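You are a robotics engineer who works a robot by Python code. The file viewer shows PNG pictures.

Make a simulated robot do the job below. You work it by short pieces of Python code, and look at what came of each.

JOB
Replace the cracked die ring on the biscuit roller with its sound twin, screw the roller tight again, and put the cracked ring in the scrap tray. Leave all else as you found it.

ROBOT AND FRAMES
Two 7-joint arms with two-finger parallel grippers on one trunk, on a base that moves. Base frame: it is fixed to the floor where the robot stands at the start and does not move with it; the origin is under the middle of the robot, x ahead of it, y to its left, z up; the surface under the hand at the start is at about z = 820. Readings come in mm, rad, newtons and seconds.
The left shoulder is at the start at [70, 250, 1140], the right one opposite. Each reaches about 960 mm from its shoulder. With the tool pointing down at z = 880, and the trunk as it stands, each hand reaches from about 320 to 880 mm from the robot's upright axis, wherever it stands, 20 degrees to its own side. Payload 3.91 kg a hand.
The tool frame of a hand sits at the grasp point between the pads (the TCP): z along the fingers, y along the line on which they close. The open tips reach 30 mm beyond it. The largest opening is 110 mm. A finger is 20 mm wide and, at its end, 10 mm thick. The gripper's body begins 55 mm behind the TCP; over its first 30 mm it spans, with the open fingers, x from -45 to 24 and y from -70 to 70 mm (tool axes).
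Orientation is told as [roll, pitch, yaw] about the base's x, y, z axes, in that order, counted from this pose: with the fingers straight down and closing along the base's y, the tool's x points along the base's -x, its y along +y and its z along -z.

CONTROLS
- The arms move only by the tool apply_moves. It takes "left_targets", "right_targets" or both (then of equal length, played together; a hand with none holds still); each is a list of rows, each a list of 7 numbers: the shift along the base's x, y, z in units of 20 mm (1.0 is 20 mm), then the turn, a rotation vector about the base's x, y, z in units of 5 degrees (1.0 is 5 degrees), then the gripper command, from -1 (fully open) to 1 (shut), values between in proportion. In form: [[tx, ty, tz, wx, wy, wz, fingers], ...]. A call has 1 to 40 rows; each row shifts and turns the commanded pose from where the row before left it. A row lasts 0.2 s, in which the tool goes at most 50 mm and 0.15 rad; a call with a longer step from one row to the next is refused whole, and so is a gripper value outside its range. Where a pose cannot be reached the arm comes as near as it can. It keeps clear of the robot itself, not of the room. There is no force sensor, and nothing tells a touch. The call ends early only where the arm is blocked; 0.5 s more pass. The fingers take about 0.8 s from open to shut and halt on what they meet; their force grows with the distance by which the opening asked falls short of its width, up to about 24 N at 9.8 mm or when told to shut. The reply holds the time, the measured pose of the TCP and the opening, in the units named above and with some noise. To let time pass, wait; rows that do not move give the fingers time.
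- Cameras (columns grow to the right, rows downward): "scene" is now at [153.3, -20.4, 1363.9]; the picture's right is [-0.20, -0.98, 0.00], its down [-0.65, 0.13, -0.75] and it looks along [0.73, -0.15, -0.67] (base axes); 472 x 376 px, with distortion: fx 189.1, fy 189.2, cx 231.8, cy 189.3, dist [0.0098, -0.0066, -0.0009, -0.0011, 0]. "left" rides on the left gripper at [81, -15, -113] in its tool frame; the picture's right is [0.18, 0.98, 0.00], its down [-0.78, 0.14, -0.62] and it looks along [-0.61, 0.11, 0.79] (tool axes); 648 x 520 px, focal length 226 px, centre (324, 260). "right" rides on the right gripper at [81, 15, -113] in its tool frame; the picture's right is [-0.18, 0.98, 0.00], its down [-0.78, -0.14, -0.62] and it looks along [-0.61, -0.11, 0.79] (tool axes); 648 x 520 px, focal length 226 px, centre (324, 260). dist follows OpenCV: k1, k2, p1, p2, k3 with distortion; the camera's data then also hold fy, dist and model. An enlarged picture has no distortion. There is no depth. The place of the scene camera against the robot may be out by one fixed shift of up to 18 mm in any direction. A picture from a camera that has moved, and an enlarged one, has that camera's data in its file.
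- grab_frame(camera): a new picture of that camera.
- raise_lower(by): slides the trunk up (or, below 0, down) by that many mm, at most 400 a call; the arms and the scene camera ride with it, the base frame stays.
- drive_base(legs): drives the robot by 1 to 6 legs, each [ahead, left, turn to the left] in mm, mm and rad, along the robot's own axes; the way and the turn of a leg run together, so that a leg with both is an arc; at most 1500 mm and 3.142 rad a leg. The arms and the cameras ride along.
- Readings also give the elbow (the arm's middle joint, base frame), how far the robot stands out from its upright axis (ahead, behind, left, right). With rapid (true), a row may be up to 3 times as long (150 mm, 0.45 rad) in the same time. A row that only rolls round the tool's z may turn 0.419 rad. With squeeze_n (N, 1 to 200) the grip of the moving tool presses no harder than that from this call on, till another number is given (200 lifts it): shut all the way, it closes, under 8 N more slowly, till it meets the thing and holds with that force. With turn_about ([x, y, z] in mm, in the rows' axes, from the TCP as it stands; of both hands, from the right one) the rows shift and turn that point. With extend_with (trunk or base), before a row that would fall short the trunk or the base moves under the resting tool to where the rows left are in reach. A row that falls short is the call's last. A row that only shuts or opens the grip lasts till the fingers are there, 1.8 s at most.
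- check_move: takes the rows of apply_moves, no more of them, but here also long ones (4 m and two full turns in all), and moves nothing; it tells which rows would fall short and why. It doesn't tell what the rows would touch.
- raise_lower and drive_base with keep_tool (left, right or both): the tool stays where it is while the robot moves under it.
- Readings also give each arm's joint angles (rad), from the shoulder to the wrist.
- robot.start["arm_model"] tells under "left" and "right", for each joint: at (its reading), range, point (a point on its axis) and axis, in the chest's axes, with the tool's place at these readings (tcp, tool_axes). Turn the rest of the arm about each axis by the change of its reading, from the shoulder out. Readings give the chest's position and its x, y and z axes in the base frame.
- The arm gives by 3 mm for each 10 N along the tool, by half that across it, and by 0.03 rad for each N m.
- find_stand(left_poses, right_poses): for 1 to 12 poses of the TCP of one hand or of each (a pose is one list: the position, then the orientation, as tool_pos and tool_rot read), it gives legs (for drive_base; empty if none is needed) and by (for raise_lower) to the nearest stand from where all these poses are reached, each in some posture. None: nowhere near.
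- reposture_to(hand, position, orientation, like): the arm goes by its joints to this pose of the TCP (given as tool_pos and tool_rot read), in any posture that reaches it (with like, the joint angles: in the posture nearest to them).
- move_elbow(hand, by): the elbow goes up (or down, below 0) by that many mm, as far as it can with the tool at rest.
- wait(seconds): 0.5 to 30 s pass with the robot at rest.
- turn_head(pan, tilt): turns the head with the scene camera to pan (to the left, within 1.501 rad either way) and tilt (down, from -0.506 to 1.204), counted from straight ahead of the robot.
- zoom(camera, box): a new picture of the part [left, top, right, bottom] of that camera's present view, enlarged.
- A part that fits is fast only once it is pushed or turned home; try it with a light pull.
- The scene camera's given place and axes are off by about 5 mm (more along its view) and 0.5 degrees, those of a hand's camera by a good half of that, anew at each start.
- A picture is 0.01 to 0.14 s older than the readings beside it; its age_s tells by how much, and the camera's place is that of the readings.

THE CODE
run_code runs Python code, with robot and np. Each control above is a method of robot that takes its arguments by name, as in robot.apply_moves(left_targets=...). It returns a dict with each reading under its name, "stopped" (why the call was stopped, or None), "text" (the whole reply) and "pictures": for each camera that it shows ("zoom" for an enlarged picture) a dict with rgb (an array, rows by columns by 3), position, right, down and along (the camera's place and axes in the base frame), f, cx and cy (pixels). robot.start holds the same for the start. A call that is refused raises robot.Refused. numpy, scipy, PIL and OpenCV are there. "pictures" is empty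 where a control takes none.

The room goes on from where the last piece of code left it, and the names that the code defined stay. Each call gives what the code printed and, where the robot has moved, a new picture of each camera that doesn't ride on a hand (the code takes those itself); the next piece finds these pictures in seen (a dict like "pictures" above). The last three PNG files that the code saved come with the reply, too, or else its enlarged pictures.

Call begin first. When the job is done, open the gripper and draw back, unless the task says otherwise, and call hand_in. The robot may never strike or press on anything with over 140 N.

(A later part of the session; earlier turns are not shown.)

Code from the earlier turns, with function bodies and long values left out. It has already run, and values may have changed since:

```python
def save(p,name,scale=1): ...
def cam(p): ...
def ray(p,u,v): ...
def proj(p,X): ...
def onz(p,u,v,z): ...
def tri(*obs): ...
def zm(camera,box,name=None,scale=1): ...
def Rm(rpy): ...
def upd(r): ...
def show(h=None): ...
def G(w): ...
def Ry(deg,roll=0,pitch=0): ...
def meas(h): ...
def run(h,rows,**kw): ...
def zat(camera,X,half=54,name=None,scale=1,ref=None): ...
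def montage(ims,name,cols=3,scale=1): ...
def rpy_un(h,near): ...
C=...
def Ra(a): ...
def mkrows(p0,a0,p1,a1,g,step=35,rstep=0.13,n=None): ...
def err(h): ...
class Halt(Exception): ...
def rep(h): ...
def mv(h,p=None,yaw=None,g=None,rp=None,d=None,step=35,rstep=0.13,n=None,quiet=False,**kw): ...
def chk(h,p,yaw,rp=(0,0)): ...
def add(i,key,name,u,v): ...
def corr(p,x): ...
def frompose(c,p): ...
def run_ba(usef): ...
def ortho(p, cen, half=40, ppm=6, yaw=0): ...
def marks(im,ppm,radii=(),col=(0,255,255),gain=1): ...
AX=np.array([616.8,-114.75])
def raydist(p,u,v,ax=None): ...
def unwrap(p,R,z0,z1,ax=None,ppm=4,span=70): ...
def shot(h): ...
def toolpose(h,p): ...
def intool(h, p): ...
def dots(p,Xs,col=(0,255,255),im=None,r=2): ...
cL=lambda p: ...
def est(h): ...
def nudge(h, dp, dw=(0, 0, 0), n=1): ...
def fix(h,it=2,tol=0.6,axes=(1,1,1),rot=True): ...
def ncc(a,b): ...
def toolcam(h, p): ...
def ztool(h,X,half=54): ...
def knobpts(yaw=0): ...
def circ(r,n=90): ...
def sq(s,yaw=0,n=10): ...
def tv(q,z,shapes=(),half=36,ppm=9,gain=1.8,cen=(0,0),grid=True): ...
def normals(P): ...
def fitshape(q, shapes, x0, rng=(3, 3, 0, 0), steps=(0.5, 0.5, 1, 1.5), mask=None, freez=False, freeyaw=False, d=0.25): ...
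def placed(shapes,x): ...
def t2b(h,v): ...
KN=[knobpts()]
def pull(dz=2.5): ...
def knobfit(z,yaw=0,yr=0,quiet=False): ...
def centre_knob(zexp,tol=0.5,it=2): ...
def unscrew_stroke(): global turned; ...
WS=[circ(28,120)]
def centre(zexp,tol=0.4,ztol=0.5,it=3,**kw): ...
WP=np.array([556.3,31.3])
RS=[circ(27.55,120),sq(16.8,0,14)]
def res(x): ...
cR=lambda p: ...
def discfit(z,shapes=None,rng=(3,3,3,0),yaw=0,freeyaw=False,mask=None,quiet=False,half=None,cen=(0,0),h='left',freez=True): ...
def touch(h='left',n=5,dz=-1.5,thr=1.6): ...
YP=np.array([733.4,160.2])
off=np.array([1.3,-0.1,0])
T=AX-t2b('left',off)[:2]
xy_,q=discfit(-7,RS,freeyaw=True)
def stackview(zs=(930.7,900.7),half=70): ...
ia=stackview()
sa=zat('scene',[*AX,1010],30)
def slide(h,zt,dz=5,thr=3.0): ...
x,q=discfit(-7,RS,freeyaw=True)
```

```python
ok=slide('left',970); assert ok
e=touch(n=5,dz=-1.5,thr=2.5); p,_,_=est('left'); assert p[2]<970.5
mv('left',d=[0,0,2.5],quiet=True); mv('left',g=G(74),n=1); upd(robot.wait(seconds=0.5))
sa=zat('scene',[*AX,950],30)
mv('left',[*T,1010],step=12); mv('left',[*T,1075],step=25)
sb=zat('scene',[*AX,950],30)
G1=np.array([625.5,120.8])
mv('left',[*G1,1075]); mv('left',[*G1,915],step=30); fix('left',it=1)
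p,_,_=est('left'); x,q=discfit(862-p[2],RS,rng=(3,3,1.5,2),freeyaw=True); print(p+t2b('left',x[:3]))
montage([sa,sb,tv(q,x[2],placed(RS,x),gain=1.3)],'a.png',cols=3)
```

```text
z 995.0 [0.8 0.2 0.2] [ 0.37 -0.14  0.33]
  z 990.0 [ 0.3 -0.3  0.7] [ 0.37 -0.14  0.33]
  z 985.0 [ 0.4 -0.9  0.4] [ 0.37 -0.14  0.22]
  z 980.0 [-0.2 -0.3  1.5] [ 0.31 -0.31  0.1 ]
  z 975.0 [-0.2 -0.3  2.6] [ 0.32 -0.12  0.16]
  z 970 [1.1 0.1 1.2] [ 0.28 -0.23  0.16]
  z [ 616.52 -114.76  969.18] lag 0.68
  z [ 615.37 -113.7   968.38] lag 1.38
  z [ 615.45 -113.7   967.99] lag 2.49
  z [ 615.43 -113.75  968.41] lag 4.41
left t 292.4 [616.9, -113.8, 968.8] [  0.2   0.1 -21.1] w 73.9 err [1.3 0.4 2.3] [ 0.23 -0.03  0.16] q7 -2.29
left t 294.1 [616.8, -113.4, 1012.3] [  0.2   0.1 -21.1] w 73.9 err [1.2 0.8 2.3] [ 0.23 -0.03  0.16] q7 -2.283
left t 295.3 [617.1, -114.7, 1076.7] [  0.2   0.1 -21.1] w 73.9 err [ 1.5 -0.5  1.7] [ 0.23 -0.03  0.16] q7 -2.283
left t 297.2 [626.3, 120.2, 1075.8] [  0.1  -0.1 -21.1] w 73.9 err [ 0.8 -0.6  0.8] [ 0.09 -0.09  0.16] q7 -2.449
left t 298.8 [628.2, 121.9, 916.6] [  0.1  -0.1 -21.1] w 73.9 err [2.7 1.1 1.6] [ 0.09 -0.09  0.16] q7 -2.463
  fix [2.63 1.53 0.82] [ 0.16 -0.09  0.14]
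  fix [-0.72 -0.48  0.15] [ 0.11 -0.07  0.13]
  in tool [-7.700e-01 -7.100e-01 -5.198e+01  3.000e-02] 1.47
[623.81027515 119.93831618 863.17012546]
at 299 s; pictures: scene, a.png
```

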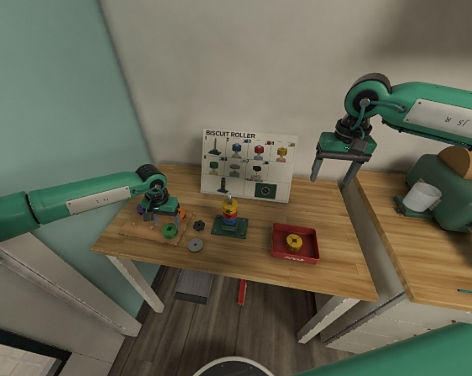

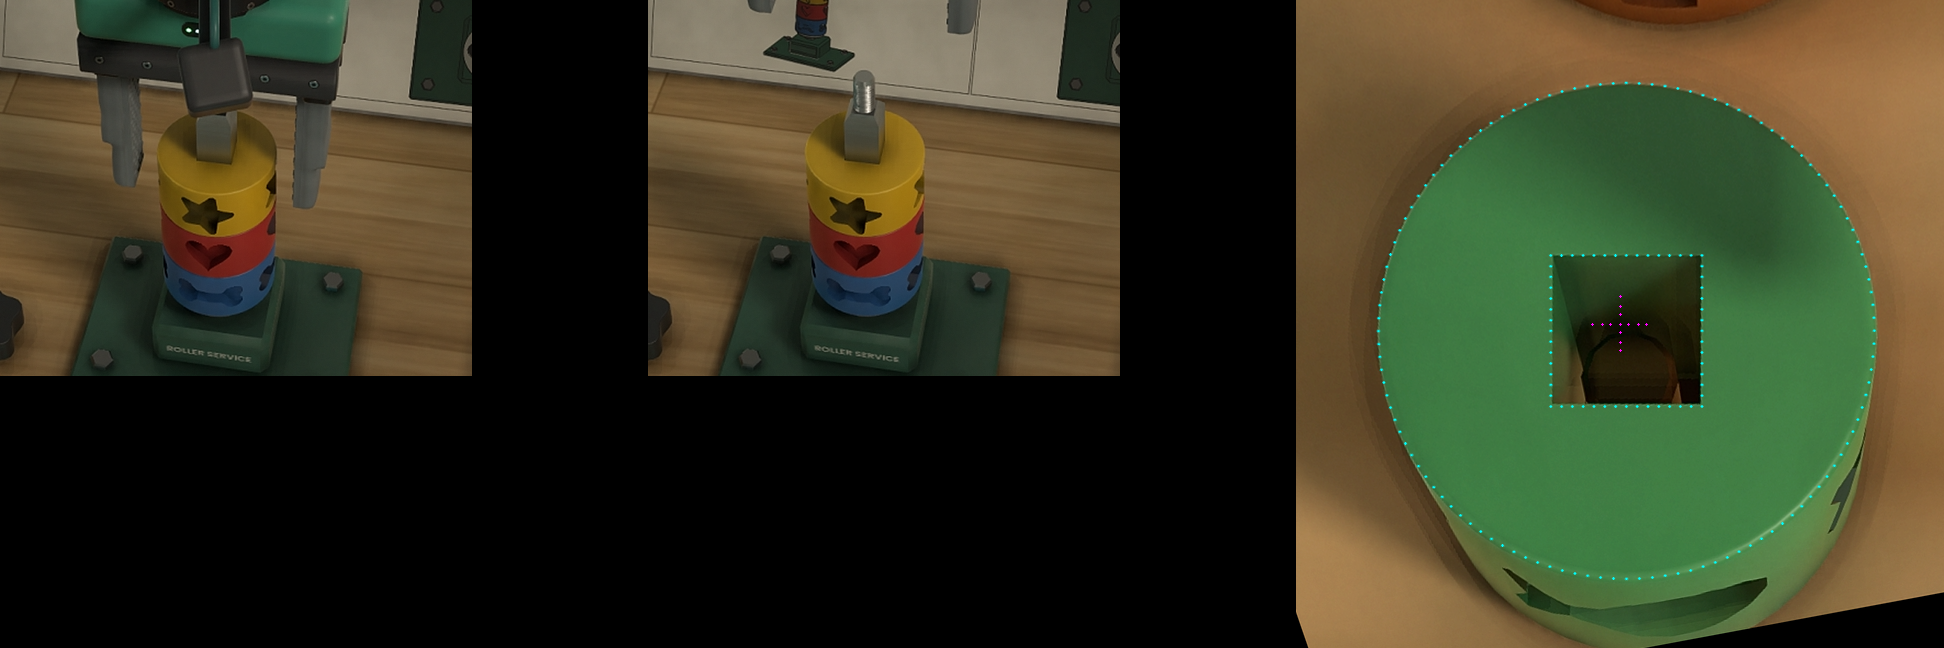

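```python
G1=np.array([624.8,120.3])
mv('left',[*G1,869.5],step=15)
x,q=centre(-6.8,shapes=RS,rng=(3,3,1.5,2),freeyaw=True,ztol=0.9,tol=0.5); print(est('left')[0])
mv('left',g=1,n=1); upd(robot.wait(seconds=0.5)); rep('left')
x,q=discfit(-7,RS,freeyaw=True)
mv('left',d=[0,0,24],step=5); mv('left',[*G1,1085],step=30)
xg,q=discfit(-7,RS,freeyaw=True); xg,q=discfit(-7,RS,freeyaw=True,freez=False,rng=(3,3,0,0))
T=AX-t2b('left',xg[:2])[:2]
mv('left',[*T,1085],-21.3-xg[3]); mv('left',[*T,1053],step=12); fix('left',it=2)
montage([tv(q,xg[2],placed(RS,xg),gain=1.3),stackview((960.7,930.7)),zat('scene',[*AX,1010],30)],'a.png',cols=3)
```

```text
left t 300.5 [622.0, 118.8, 869.4] [  0.1  -0.1 -21.1] w 73.9 err [-2.8 -1.5 -0.1] [ 0.09 -0.09  0.16] q7 -2.457
  in tool [ 1.94  2.44 -7.35 -0.14] 1.43
  in tool [-0.01 -0.04 -6.61  0.16] 1.43
[624.94596077 120.88617793 869.72653139]
left t 302.0 [625.1, 120.8, 870.1] [ -0.1   0.1 -21. ] w 55.1 err [0.3 0.5 0.6] [-0.07  0.15  0.27] q7 -2.473
left t 302.5 [625.1, 120.8, 870.1] [ -0.1   0.1 -21. ] w 55.1 err [0.3 0.5 0.6] [-0.07  0.15  0.27] q7 -2.473
  in tool [-0.34 -0.24 -6.93 -0.32] 1.4
left t 304.0 [625.6, 120.7, 893.9] [ -0.1   0.  -21. ] w 55.1 err [0.8 0.4 0.4] [-0.11  0.04  0.27] q7 -2.463
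left t 306.6 [624.4, 119.6, 1082.9] [ -0.1   0.1 -21. ] w 55.1 err [-0.4 -0.7 -2.1] [-0.07  0.15  0.27] q7 -2.443
  in tool [ 0.83 -0.12 -8.29 -0.24] 1.72
  in tool [-0.3  -0.25 -7.    0.44] 1.66
left t 309.1 [617.6, -115.0, 1085.2] [  0.1  -0.1 -21.6] w 55.1 err [ 0.4 -0.4  0.2] [ 0.03 -0.07  0.14] q7 -2.292
left t 310.7 [616.3, -113.7, 1053.0] [  0.1  -0.2 -21.6] w 55.1 err [-0.9  0.9  0. ] [-0.01 -0.18  0.14] q7 -2.288
  fix [-0.04  0.15  0.11] [-0.06 -0.24  0.14]
at 311 s; pictures: scene, a.png
```

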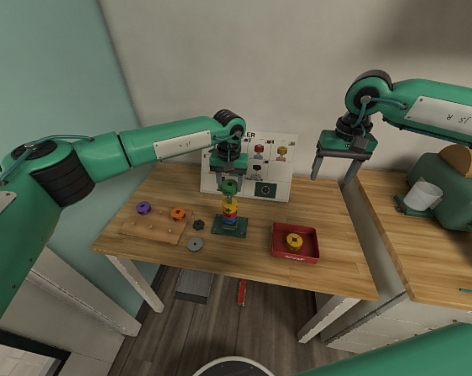

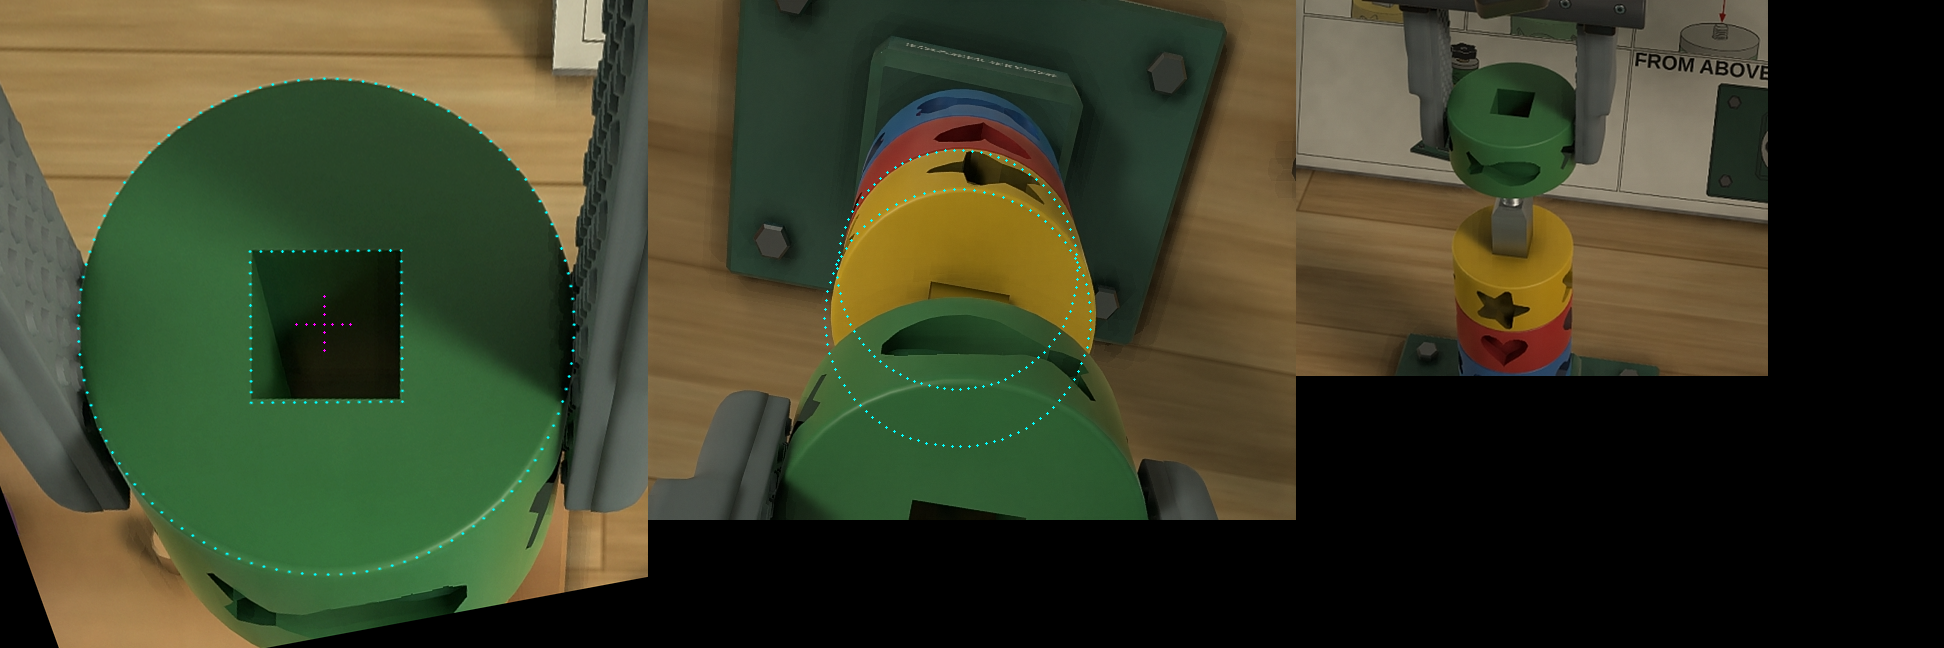

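```python
nudge('left',t2b('left',[0,0.9,0]),[0,0,0.3])
mv('left',[*T,1035],step=4)
ok=slide('left',1000); assert ok
e=touch(n=5,dz=-1.5,thr=2.5); p,_,_=est('left'); assert p[2]<1000.5
mv('left',d=[0,0,2.5],quiet=True); mv('left',g=G(74),n=1); upd(robot.wait(seconds=0.5))
x,q=discfit(-7,RS,freeyaw=True)
mv('left',[*T,1040],step=12); mv('left',[*T,1075],step=25)
sb=zat('scene',[*AX,950],30)
mv('left',[*WP,1075],-22,g=G(70)); mv('left',[*WP,890],step=30); fix('left',it=1)
p,_,_=est('left'); x,q2=discfit(828-p[2],WS); print(p+t2b('left',x[:3]))
montage([q,sb,tv(q2,x[2],placed(WS,x),gain=1.3)],'a.png',cols=3)
```

```text
left t 312.5 [617.0, -114.9, 1035.3] [  0.1  -0.2 -21.6] w 55.1 err [-0.2 -0.3  0.3] [-0.01 -0.18  0.14] q7 -2.285
  z 1030.0 [ 0.   0.9 -0.1] [-0.01 -0.18  0.14]
  z 1025.0 [-0.2  1.1  0. ] [-0.01 -0.18  0.14]
  z 1020.0 [-0.2  0.2  0.5] [-0.01 -0.18  0.14]
  z 1015.0 [0.3 0.1 0.3] [ 0.03 -0.07  0.14]
  z 1010.0 [-0.2  0.4  0.2] [-0.01 -0.18  0.14]
  z 1005.0 [-0.3  0.2 -0.8] [ 0.03 -0.07  0.14]
  z 1000 [-0.4  0.8 -0.9] [-0.07 -0.03  0.14]
  z [ 616.49 -113.78  998.78] lag 0.28
  z [ 617.26 -114.96  998.34] lag 1.34
  z [ 617.24 -115.    998.33] lag 2.83
left t 319.9 [617.6, -113.4, 997.7] [  0.2   0.  -21.6] w 74.1 err [ 0.4  1.2 -0.3] [ 0.16 -0.06  0.14] q7 -2.288
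  in tool [-0.03 -0.75 -6.3  -0.17] 1.58
left t 321.7 [618.5, -115.0, 1041.2] [  0.2  -0.1 -21.6] w 74.1 err [ 1.3 -0.4  1.2] [ 0.14 -0.12  0.14] q7 -2.288
left t 322.5 [616.1, -114.8, 1076.1] [  0.2  -0.1 -21.6] w 74.1 err [-1.1 -0.2  1.1] [ 0.14 -0.12  0.14] q7 -2.288
left t 324.0 [555.2, 31.4, 1077.3] [  0.2  -0.2 -21.6] w 69.9 err [-1.1  0.1  2.3] [ 0.1  -0.22  0.4 ] q7 -2.183
left t 325.8 [557.8, 32.7, 888.5] [  0.2   0.1 -21.6] w 69.9 err [ 1.5  1.4 -1.5] [ 0.18 -0.01  0.4 ] q7 -2.203
  fix [ 1.38  1.42 -1.9 ] [ 0.21 -0.03  0.36]
  fix [-1.13 -0.36  1.05] [-0.2  -0.01 -0.24]
  in tool [  1.63   0.1  -62.1    0.  ] 2.07
[556.72550378  30.42606915 828.94840774]
at 326 s; pictures: scene, a.png
```

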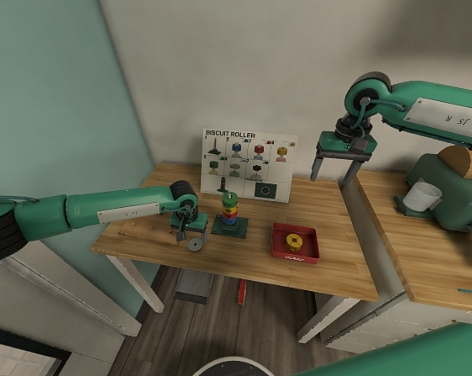

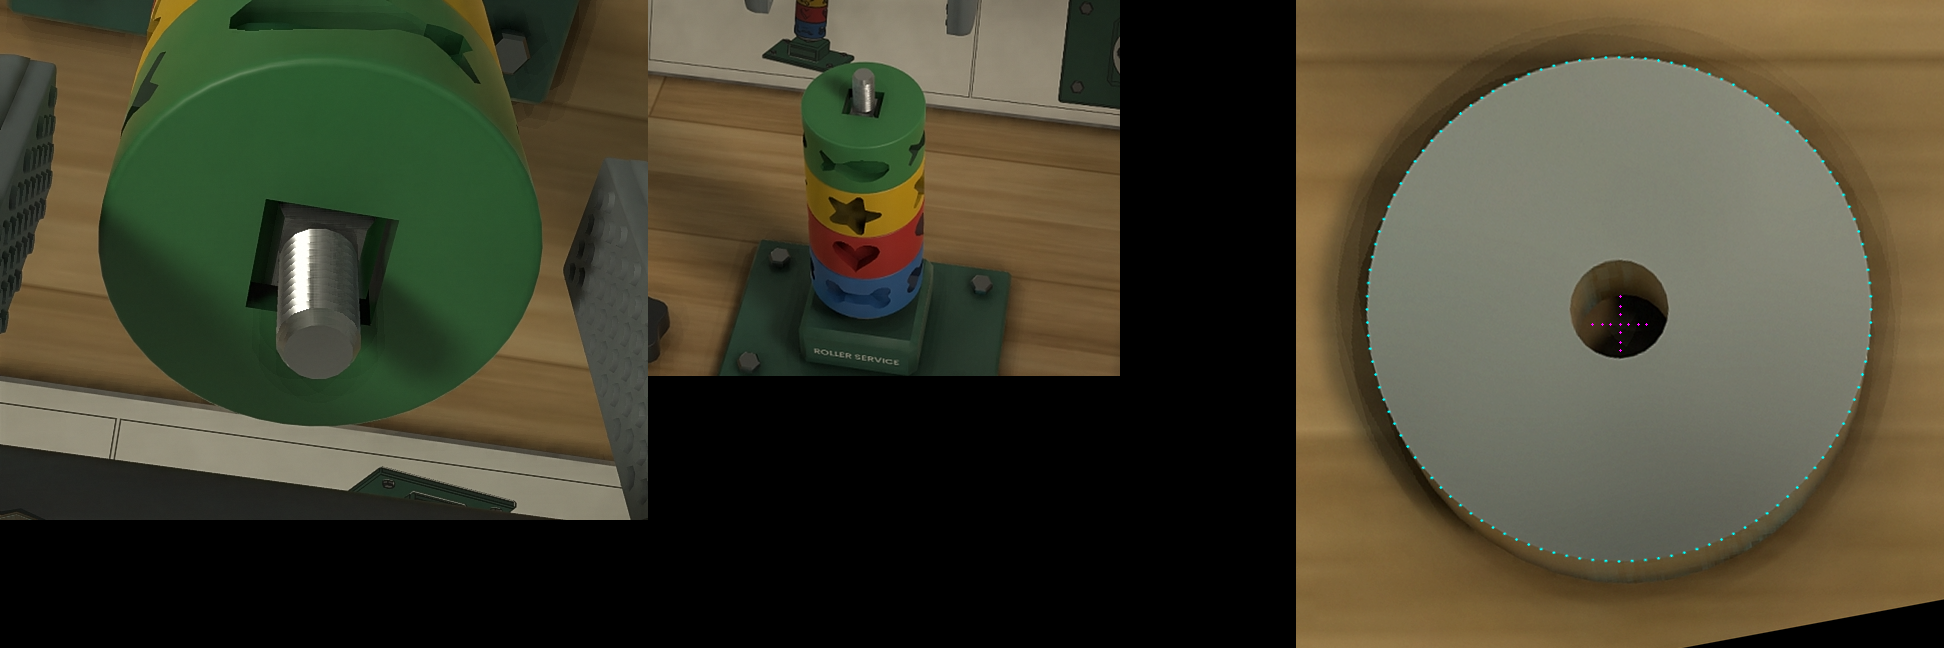

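```python
W1=np.array([557.,31.])
mv('left',[*W1,858],step=12); x,q=discfit(-29,WS)
nudge('left',t2b('left',[x[0]*0.8,x[1]*0.8,0])); mv('left',d=[0,0,(x[2]+23.3)],step=3)
x,q=centre(-23.1,tol=0.5,ztol=0.5); print(est('left')[0])
mv('left',g=1,n=1); upd(robot.wait(seconds=0.5)); rep('left')
x,q=discfit(-23,WS)
mv('left',d=[0,0,15],step=5); mv('left',[*W1,1075],step=30)
xw,q=discfit(-23,WS+[circ(5.45,30)])
T=AX-t2b('left',xw[:2])[:2]
mv('left',[*T,1075]); mv('left',[*T,1046],step=12); fix('left',it=2)
xw,q=discfit(-23,WS+[circ(5.45,30)])
montage([tv(q,xw[2],placed(WS,xw),gain=1.3),stackview((990.5,960.7),54),zat('scene',[*AX,1010],30)],'a.png',cols=3)
```

```text
left t 327.4 [556.0, 31.3, 858.5] [ -0.2  -0.1 -22.2] w 69.9 err [-1.   0.3  0.5] [-0.18  0.01 -0.17] q7 -2.218
  in tool [  1.69   0.65 -30.94   0.  ] 2.19
left t 329.0 [555.6, 31.5, 851.7] [ -0.2  -0.1 -22.2] w 69.9 err [-1.4  0.5  1.3] [-0.18  0.01 -0.17] q7 -2.224
  in tool [  1.14   0.32 -24.18   0.  ] 2.18
  in tool [ -0.5    0.24 -22.64   0.  ] 2.2
  in tool [ -0.44  -0.09 -22.73   0.  ] 2.18
[558.43805373  31.46176463 851.60393984]
left t 331.0 [557.3, 30.1, 852.3] [ -0.1  -0.2 -22.1] w 55.4 err [ 0.3 -0.9  1.9] [-0.14 -0.19 -0.12] q7 -2.222
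left t 331.5 [557.4, 30.1, 852.3] [ -0.1  -0.1 -22.1] w 55.4 err [ 0.4 -0.9  1.9] [-0.1  -0.08 -0.12] q7 -2.222
  in tool [ -0.23  -0.13 -23.08   0.  ] 1.88
left t 332.6 [556.9, 30.7, 866.2] [ -0.1  -0.2 -22.1] w 55.4 err [-0.1 -0.3  0.8] [-0.14 -0.19 -0.12] q7 -2.213
left t 334.7 [556.0, 30.7, 1075.6] [ -0.1  -0.1 -22.1] w 55.4 err [-1.  -0.3  0.6] [-0.1  -0.08 -0.12] q7 -2.194
  in tool [ -0.16  -0.16 -23.17   0.  ] 1.52
left t 336.2 [615.8, -115.0, 1078.2] [  0.   -0.2 -22.1] w 55.4 err [-1.2 -0.3  3.2] [-0.09 -0.21 -0.12] q7 -2.292
left t 337.2 [617.3, -113.8, 1047.4] [ -0.1  -0.2 -22.1] w 55.4 err [0.3 0.9 1.4] [-0.14 -0.19 -0.12] q7 -2.293
  fix [0.27 0.1  1.41] [-0.19 -0.23 -0.12]
  fix [-0.57  0.   -0.58] [0.02 0.2  0.13]
  in tool [ -0.13  -0.14 -23.23   0.  ] 1.71
at 338 s; pictures: scene, a.png
```

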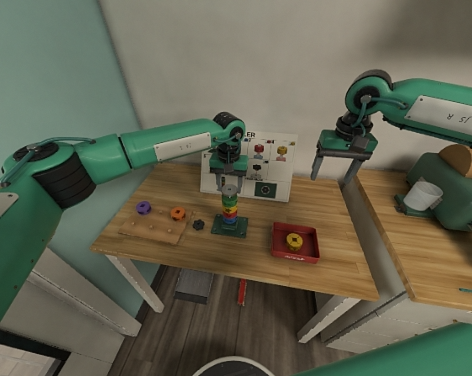

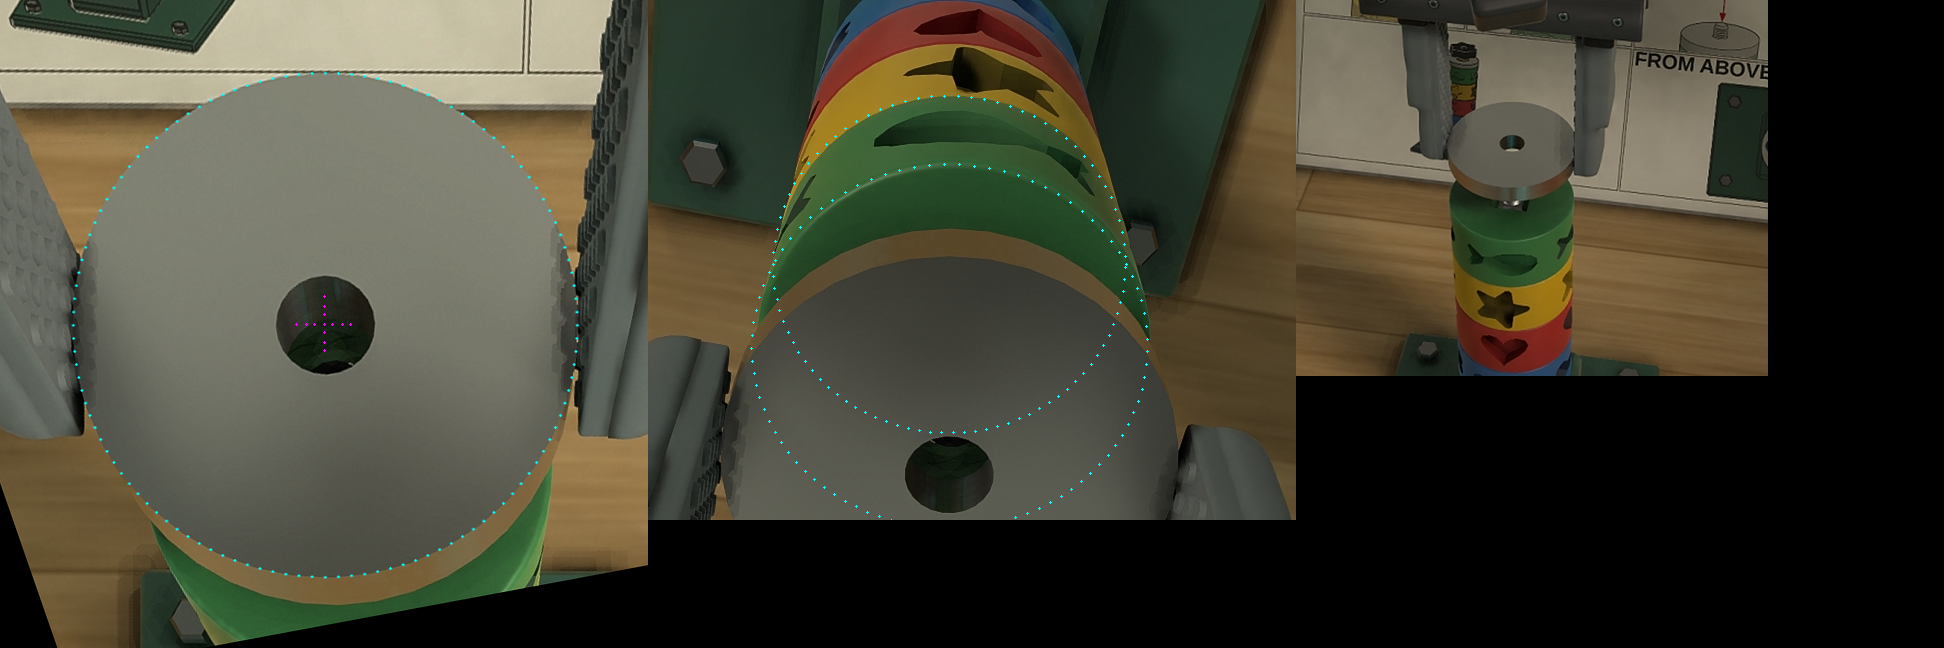

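```python
nudge('left',[0.4,0,0])
ok=slide('left',1034,dz=2.4,thr=2.5)
x,q=discfit(-23,WS)
montage([q,zat('scene',[*AX,1000],26)],'a.png',cols=2,scale=1.2)
```

```text
z 1043.6 [ 1.9 -0.1  0.4] [0.01 0.18 0.17]
  z 1041.1999999999998 [ 1.6 -0.6 -1.1] [0.01 0.18 0.17]
  z 1038.7999999999997 [ 0.9 -0.9  0.1] [0.01 0.18 0.17]
  z 1036.3999999999996 [ 0.8 -0.7 -0.5] [0.01 0.18 0.17]
  z 1034 [ 1.   0.3 -0.3] [0.01 0.18 0.17]
  in tool [ -0.18  -0.18 -23.12   0.  ] 1.46
at 341 s; pictures: scene, a.png
```

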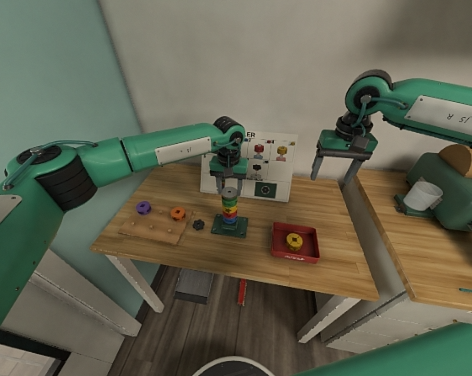

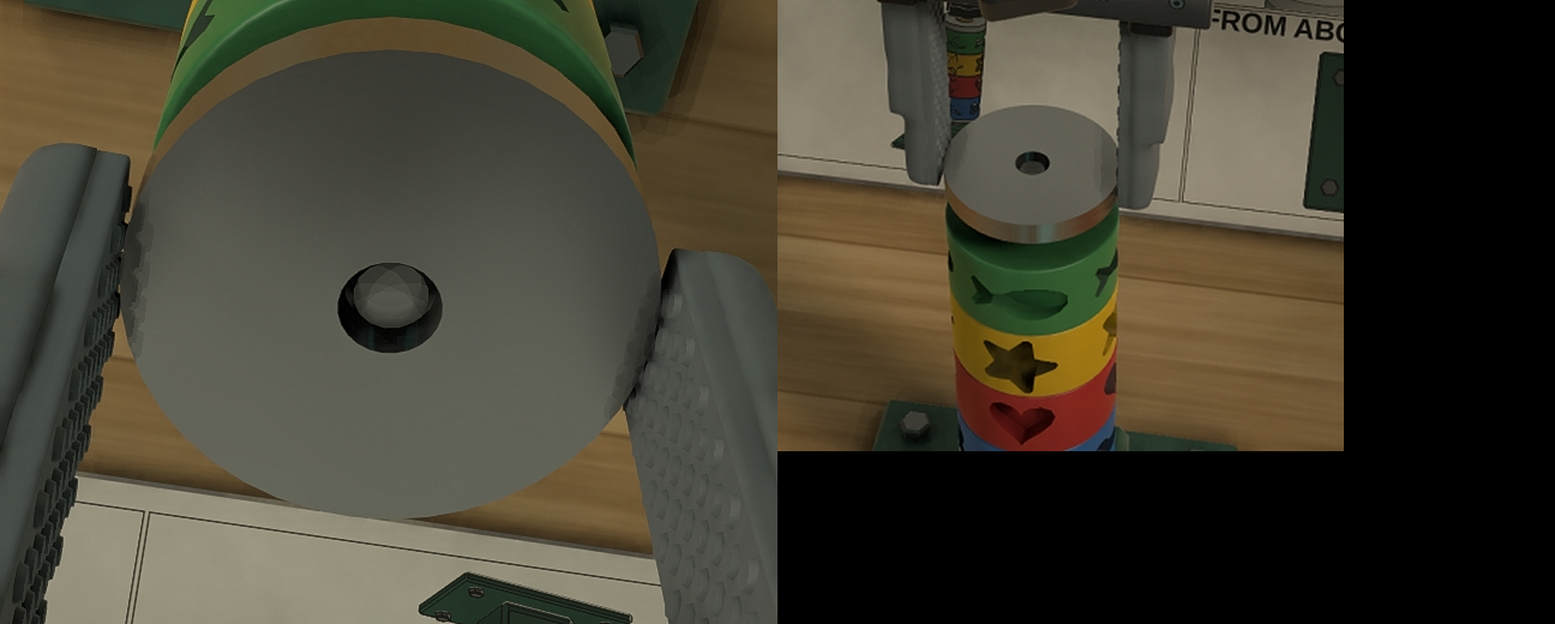

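```python
ok=slide('left',1023.5,dz=3.5,thr=2.8); assert ok
e=touch(n=5,dz=-1.5,thr=2.0); p,_,_=est('left'); assert p[2]<1024
mv('left',d=[0,0,2.0],quiet=True); mv('left',g=G(72),n=1); upd(robot.wait(seconds=0.5))
x,q=discfit(-23,WS); print('washer top',est('left')[0]+t2b('left',x[:3]))
mv('left',[*T,1075],step=15)
sb=zat('scene',[*AX,970],30)
K1=np.array([638.3,8.8])
mv('left',[*K1,1075],-22,g=G(62)); mv('left',[*K1,895],step=30); fix('left',it=1)
p,_,_=est('left'); x,q2=knobfit(842-p[2],0,6); print(p+t2b('left',x[:3]))
montage([q,sb,tv(q2,x[2],placed(KN,x),gain=1.6)],'a.png',cols=3)
```

```text
z 1030.5 [ 0.8 -0.8  0. ] [0.01 0.18 0.17]
  z 1027.0 [ 1.4 -0.3 -0.2] [0.03 0.23 0.17]
  z 1023.5 [ 1.2 -0.3 -1.5] [0.03 0.23 0.17]
  z [ 617.21 -114.48 1021.71] lag -0.29
  z [ 617.42 -114.46 1021.58] lag 1.08
  z [ 617.05 -114.75 1021.91] lag 2.91
left t 345.1 [617.2, -113.9, 1021.5] [ -0.3   0.3 -21.8] w 72.3 err [0.2 0.8 0.5] [-0.16  0.37  0.17] q7 -2.299
  in tool [ -0.97  -0.37 -21.69   0.  ] 1.32
washer top [ 616.2844654  -114.40321678  999.78843473]
left t 346.9 [617.1, -115.3, 1073.4] [ -0.2   0.3 -21.8] w 72.3 err [ 0.1 -0.6 -1.6] [-0.05  0.33  0.17] q7 -2.299
left t 348.2 [637.8, 7.1, 1074.9] [ -0.3   0.2 -22.1] w 62.4 err [-0.5 -1.7 -0.1] [-0.23  0.34 -0.06] q7 -2.389
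left t 349.8 [638.5, 9.6, 894.3] [ -0.2   0.3 -21.9] w 62.4 err [ 0.2  0.8 -0.7] [-0.05  0.33  0.11] q7 -2.412
  fix [ 0.27  1.03 -1.12] [-0.02  0.28  0.09]
  fix [-0.53  0.31  0.79] [-0.08 -0.24  0.02]
  knob in tool [ -0.92   0.82 -52.95   0.2 ] 1.39
[637.22524233  10.20903201 842.84334784]
at 350 s; pictures: scene, a.png
```

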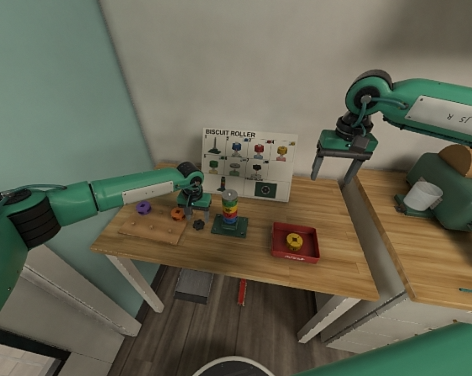

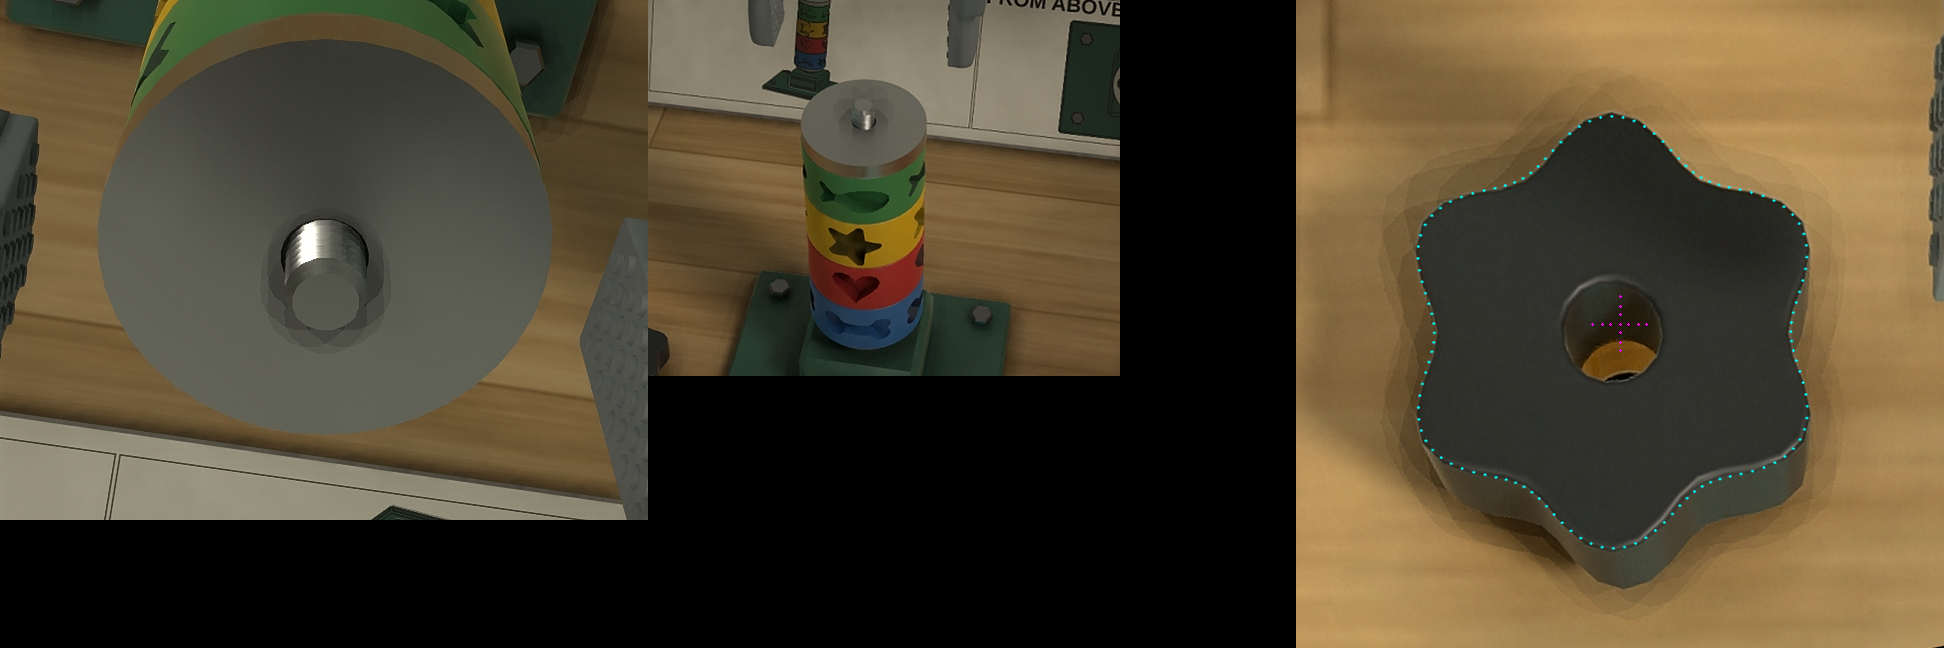

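```python
K1=np.array([637.8,9.6])
mv('left',[*K1,855],step=12)
x,q=centre_knob(-12.7,tol=0.45,it=3)
mv('left',g=1,n=1); upd(robot.wait(seconds=0.5)); rep('left')
x,q=knobfit(-12.7,0,3)
mv('left',d=[0,0,15],step=5); mv('left',[*K1,1080],step=30)
xk,q=knobfit(-12.7,0,3)
mv('left',[*AX,1080]); mv('left',yaw=247.5,rstep=0.25)
xk,q=knobfit(-12.7,0,3)
T=AX-t2b('left',xk[:2])[:2]
mv('left',[*T,1049],step=12); fix('left',it=2)
montage([tv(q,xk[2],placed(KN,xk),gain=1.6),stackview((998.5,990.5,960.7),54),zat('scene',[*AX,1010],26)],'a.png',cols=3)
```

```text
left t 351.4 [638.0, 8.4, 855.6] [  0.1  -0.2 -21.9] w 62.4 err [ 0.2 -1.2  0.6] [-0.01 -0.18  0.06] q7 -2.421
  knob in tool [ -0.47   1.77 -14.28   0.09] 1.34
  knob in tool [ -0.59   0.5  -13.35   0.06] 1.44
  knob in tool [ 3.700e-01 -1.000e-02 -1.226e+01  4.000e-02] 1.42
left t 353.7 [638.6, 11.4, 854.0] [  0.2   0.1 -21.9] w 40.3 err [ 0.8  1.8 -1. ] [0.2  0.04 0.11] q7 -2.426
left t 354.2 [638.6, 11.3, 854.1] [  0.2   0.1 -21.9] w 40.3 err [ 0.8  1.7 -0.9] [0.2  0.04 0.11] q7 -2.426
  knob in tool [  1.02   0.11 -13.22   0.05] 1.6
left t 355.1 [637.0, 10.9, 870.0] [  0.2   0.1 -21.9] w 40.3 err [-0.8  1.3  0. ] [0.2  0.04 0.11] q7 -2.416
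left t 357.0 [640.0, 9.2, 1079.3] [  0.2   0.1 -21.9] w 40.3 err [ 2.2 -0.4 -0.7] [0.2  0.04 0.11] q7 -2.393
  knob in tool [  0.68   0.07 -12.71  -0.03] 1.7
left t 358.9 [617.6, -114.6, 1077.8] [  0.2   0.  -21.9] w 40.3 err [ 0.8  0.2 -2.2] [ 0.16 -0.06  0.11] q7 -2.297
left t 363.1 [616.8, -115.0, 1079.2] [ -0.3   0.  247.5] w 40.3 err [ 0.  -0.2 -0.8] [0.13 0.32 0.03] q7 2.391
  knob in tool [-2.000e-02  1.000e-02 -1.195e+01  4.600e-01] 1.34
left t 364.2 [618.6, -114.3, 1048.9] [ -0.3   0.  247.4] w 40.3 err [ 1.8  0.5 -0.1] [ 0.13  0.32 -0.14] q7 2.389
  fix [ 0.58  0.85 -0.58] [ 0.15  0.32 -0.17]
  fix [-0.54  0.46 -0.34] [-0.   -0.19  0.29]
at 365 s; pictures: scene, a.png
```

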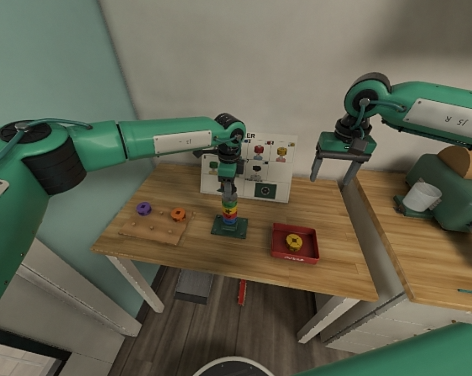

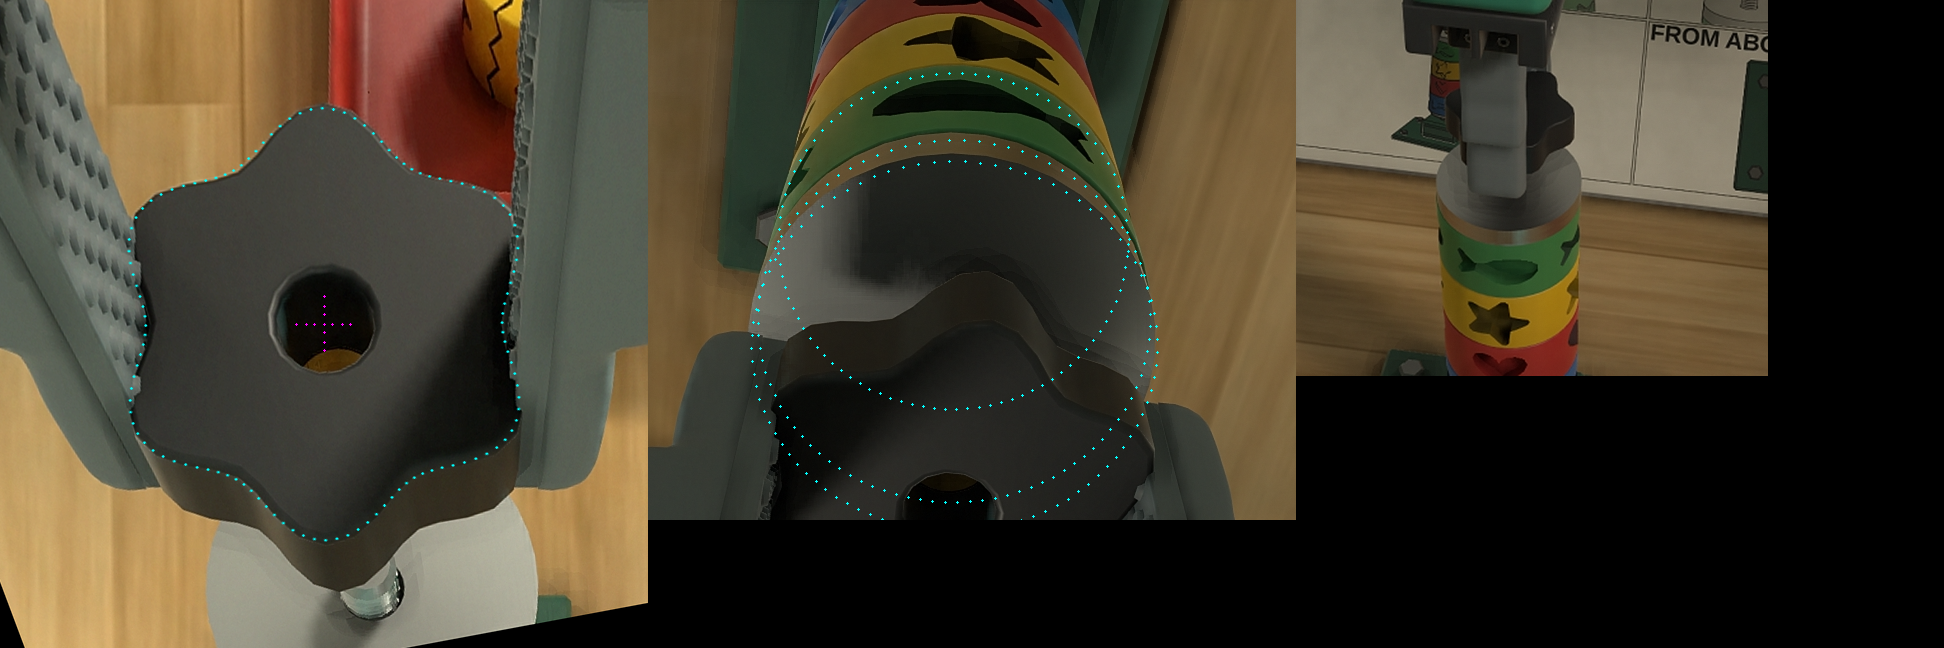

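```python
def washer_rel():
    p,_,_=est('left')
    x,q=discfit(998.6-p[2],WS,rng=(3,3,0,0),mask=lambda P:P[:,0]<-2,freez=False,cen=(0,0)); return x,q
for i in range(3):
    x,q=washer_rel(); d=x[:2]-np.array([0.5,0.05])
    if np.hypot(*d)<0.5: break
    nudge('left',t2b('left',[d[0]*0.75,d[1]*0.75,0]))
ia=tv(q,x[2],placed(WS,x),gain=1.6)
ok=slide('left',1036,dz=1.7,thr=2.4)
x,q=washer_rel(); xk,q=knobfit(-12.5,0,3); print(est('left')[0])
montage([ia,q,zat('scene',[*AX,1010],26)],'a.png',cols=3)
```

```text
in tool [-7.200e-01  5.000e-02 -5.006e+01  0.000e+00] 1.66
  in tool [ -0.08   0.3  -49.54   0.  ] 1.67
  in tool [  0.3   -0.21 -48.9    0.  ] 1.7
  z 1047.3 [ 0.5  0.6 -0.5] [ 0.04 -0.2   0.31]
  z 1045.6 [ 0.7  0.7 -1.1] [ 0.04 -0.2   0.31]
  z 1043.8999999999999 [ 0.   1.7 -0.9] [ 0.04 -0.2   0.31]
  z 1042.1999999999998 [-1.3 -0.1 -0.4] [ 0.04 -0.2   0.31]
  z 1040.4999999999998 [-0.6  0.5 -1. ] [ 0.04 -0.2   0.31]
  z 1038.7999999999997 [0.7 0.3 0.4] [ 0.04 -0.2   0.31]
  z 1037.0999999999997 [-0.5  0.7 -0.4] [-0.11 -0.26  0.31]
  z 1036 [-0.5  0.7  0.7] [-0.11 -0.26  0.31]
  in tool [ -0.14  -0.72 -38.11   0.  ] 1.9
  knob in tool [ -0.11  -0.03 -11.74   0.65] 1.3
[ 616.27323755 -114.10738464 1036.70715494]
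at 370 s; pictures: scene, a.png
```

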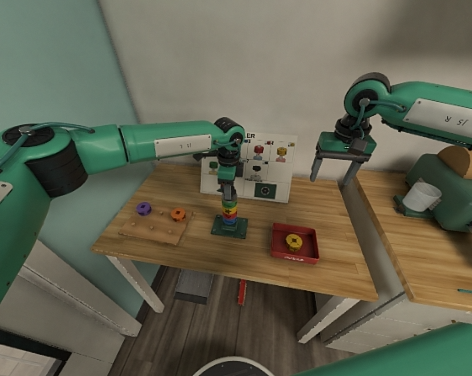

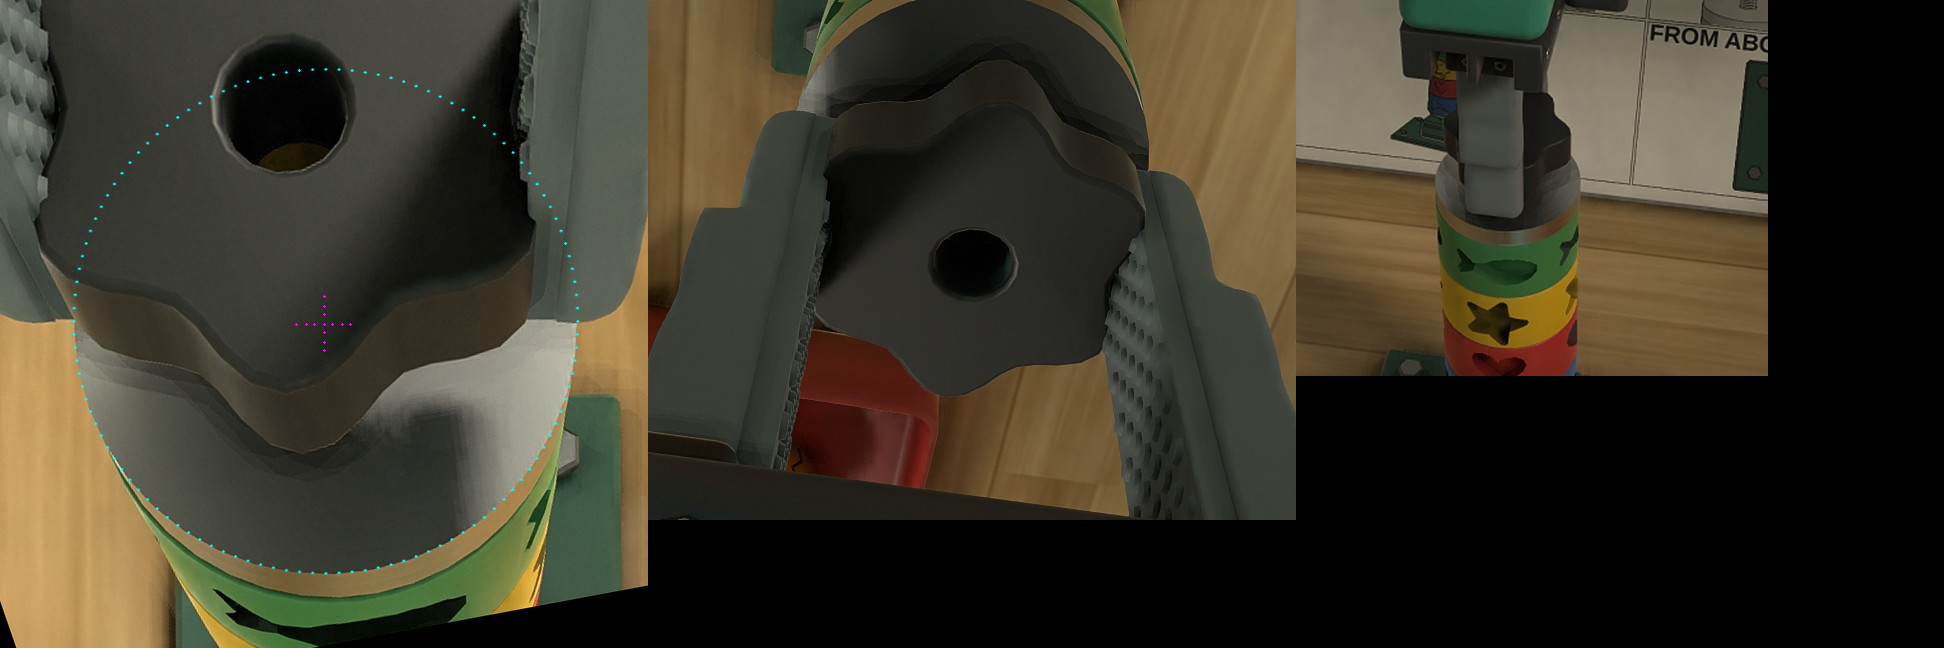

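```python
e=touch(n=3,dz=-1.0,thr=2.2)
screwed=0
def yawlag(): return float(err('left')[1][2])
for yaw in (187.5,127.5,67.5,7.5,-52.5):
    mv('left',yaw=yaw,d=[0,0,-0.25]); screwed+=60
    print('   ',screwed,est('left')[0].round(2))
    if yawlag()>2: print('resisting'); break
xk,q=knobfit(-12.5,0,3)
montage([q,zat('scene',[*AX,1010],26)],'a.png',cols=2,scale=1.2)
```

```text
z [ 616.3  -114.06 1036.71] lag 1.71
  z [ 616.29 -114.11 1036.71] lag 2.71
left t 373.3 [617.1, -112.8, 1035.9] [1.000e-01 0.000e+00 1.876e+02] w 40.3 err [0.3 2.  2.2] [-0.11 -0.02  0.1 ] q7 1.356
    60 [ 616.93 -113.44 1036.38]
left t 375.5 [617.3, -112.6, 1035.7] [1.000e-01 0.000e+00 1.279e+02] w 40.3 err [0.5 2.2 2.2] [-0.07  0.09  0.38] q7 0.312
    120 [ 617.16 -113.47 1036.42]
left t 377.7 [615.9, -114.9, 1037.1] [ 0.1 -0.1 67.8] w 40.3 err [-0.9 -0.1  3.8] [0.1  0.08 0.34] q7 -0.737
    180 [ 616.95 -114.45 1036.96]
left t 379.8 [616.1, -115.1, 1036.8] [0.2 0.  7.4] w 40.3 err [-0.7 -0.3  3.8] [ 0.17  0.02 -0.05] q7 -1.784
    240 [ 616.6  -114.51 1037.36]
left t 381.9 [615.9, -115.3, 1036.6] [  0.1  -0.1 -52.5] w 40.3 err [-0.9 -0.5  3.8] [-0.06 -0.12  0.02] q7 -2.829
    300 [ 617.29 -115.35 1036.82]
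  knob in tool [  0.55   0.15 -12.65   0.23] 1.53
at 382 s; pictures: scene, a.png
```

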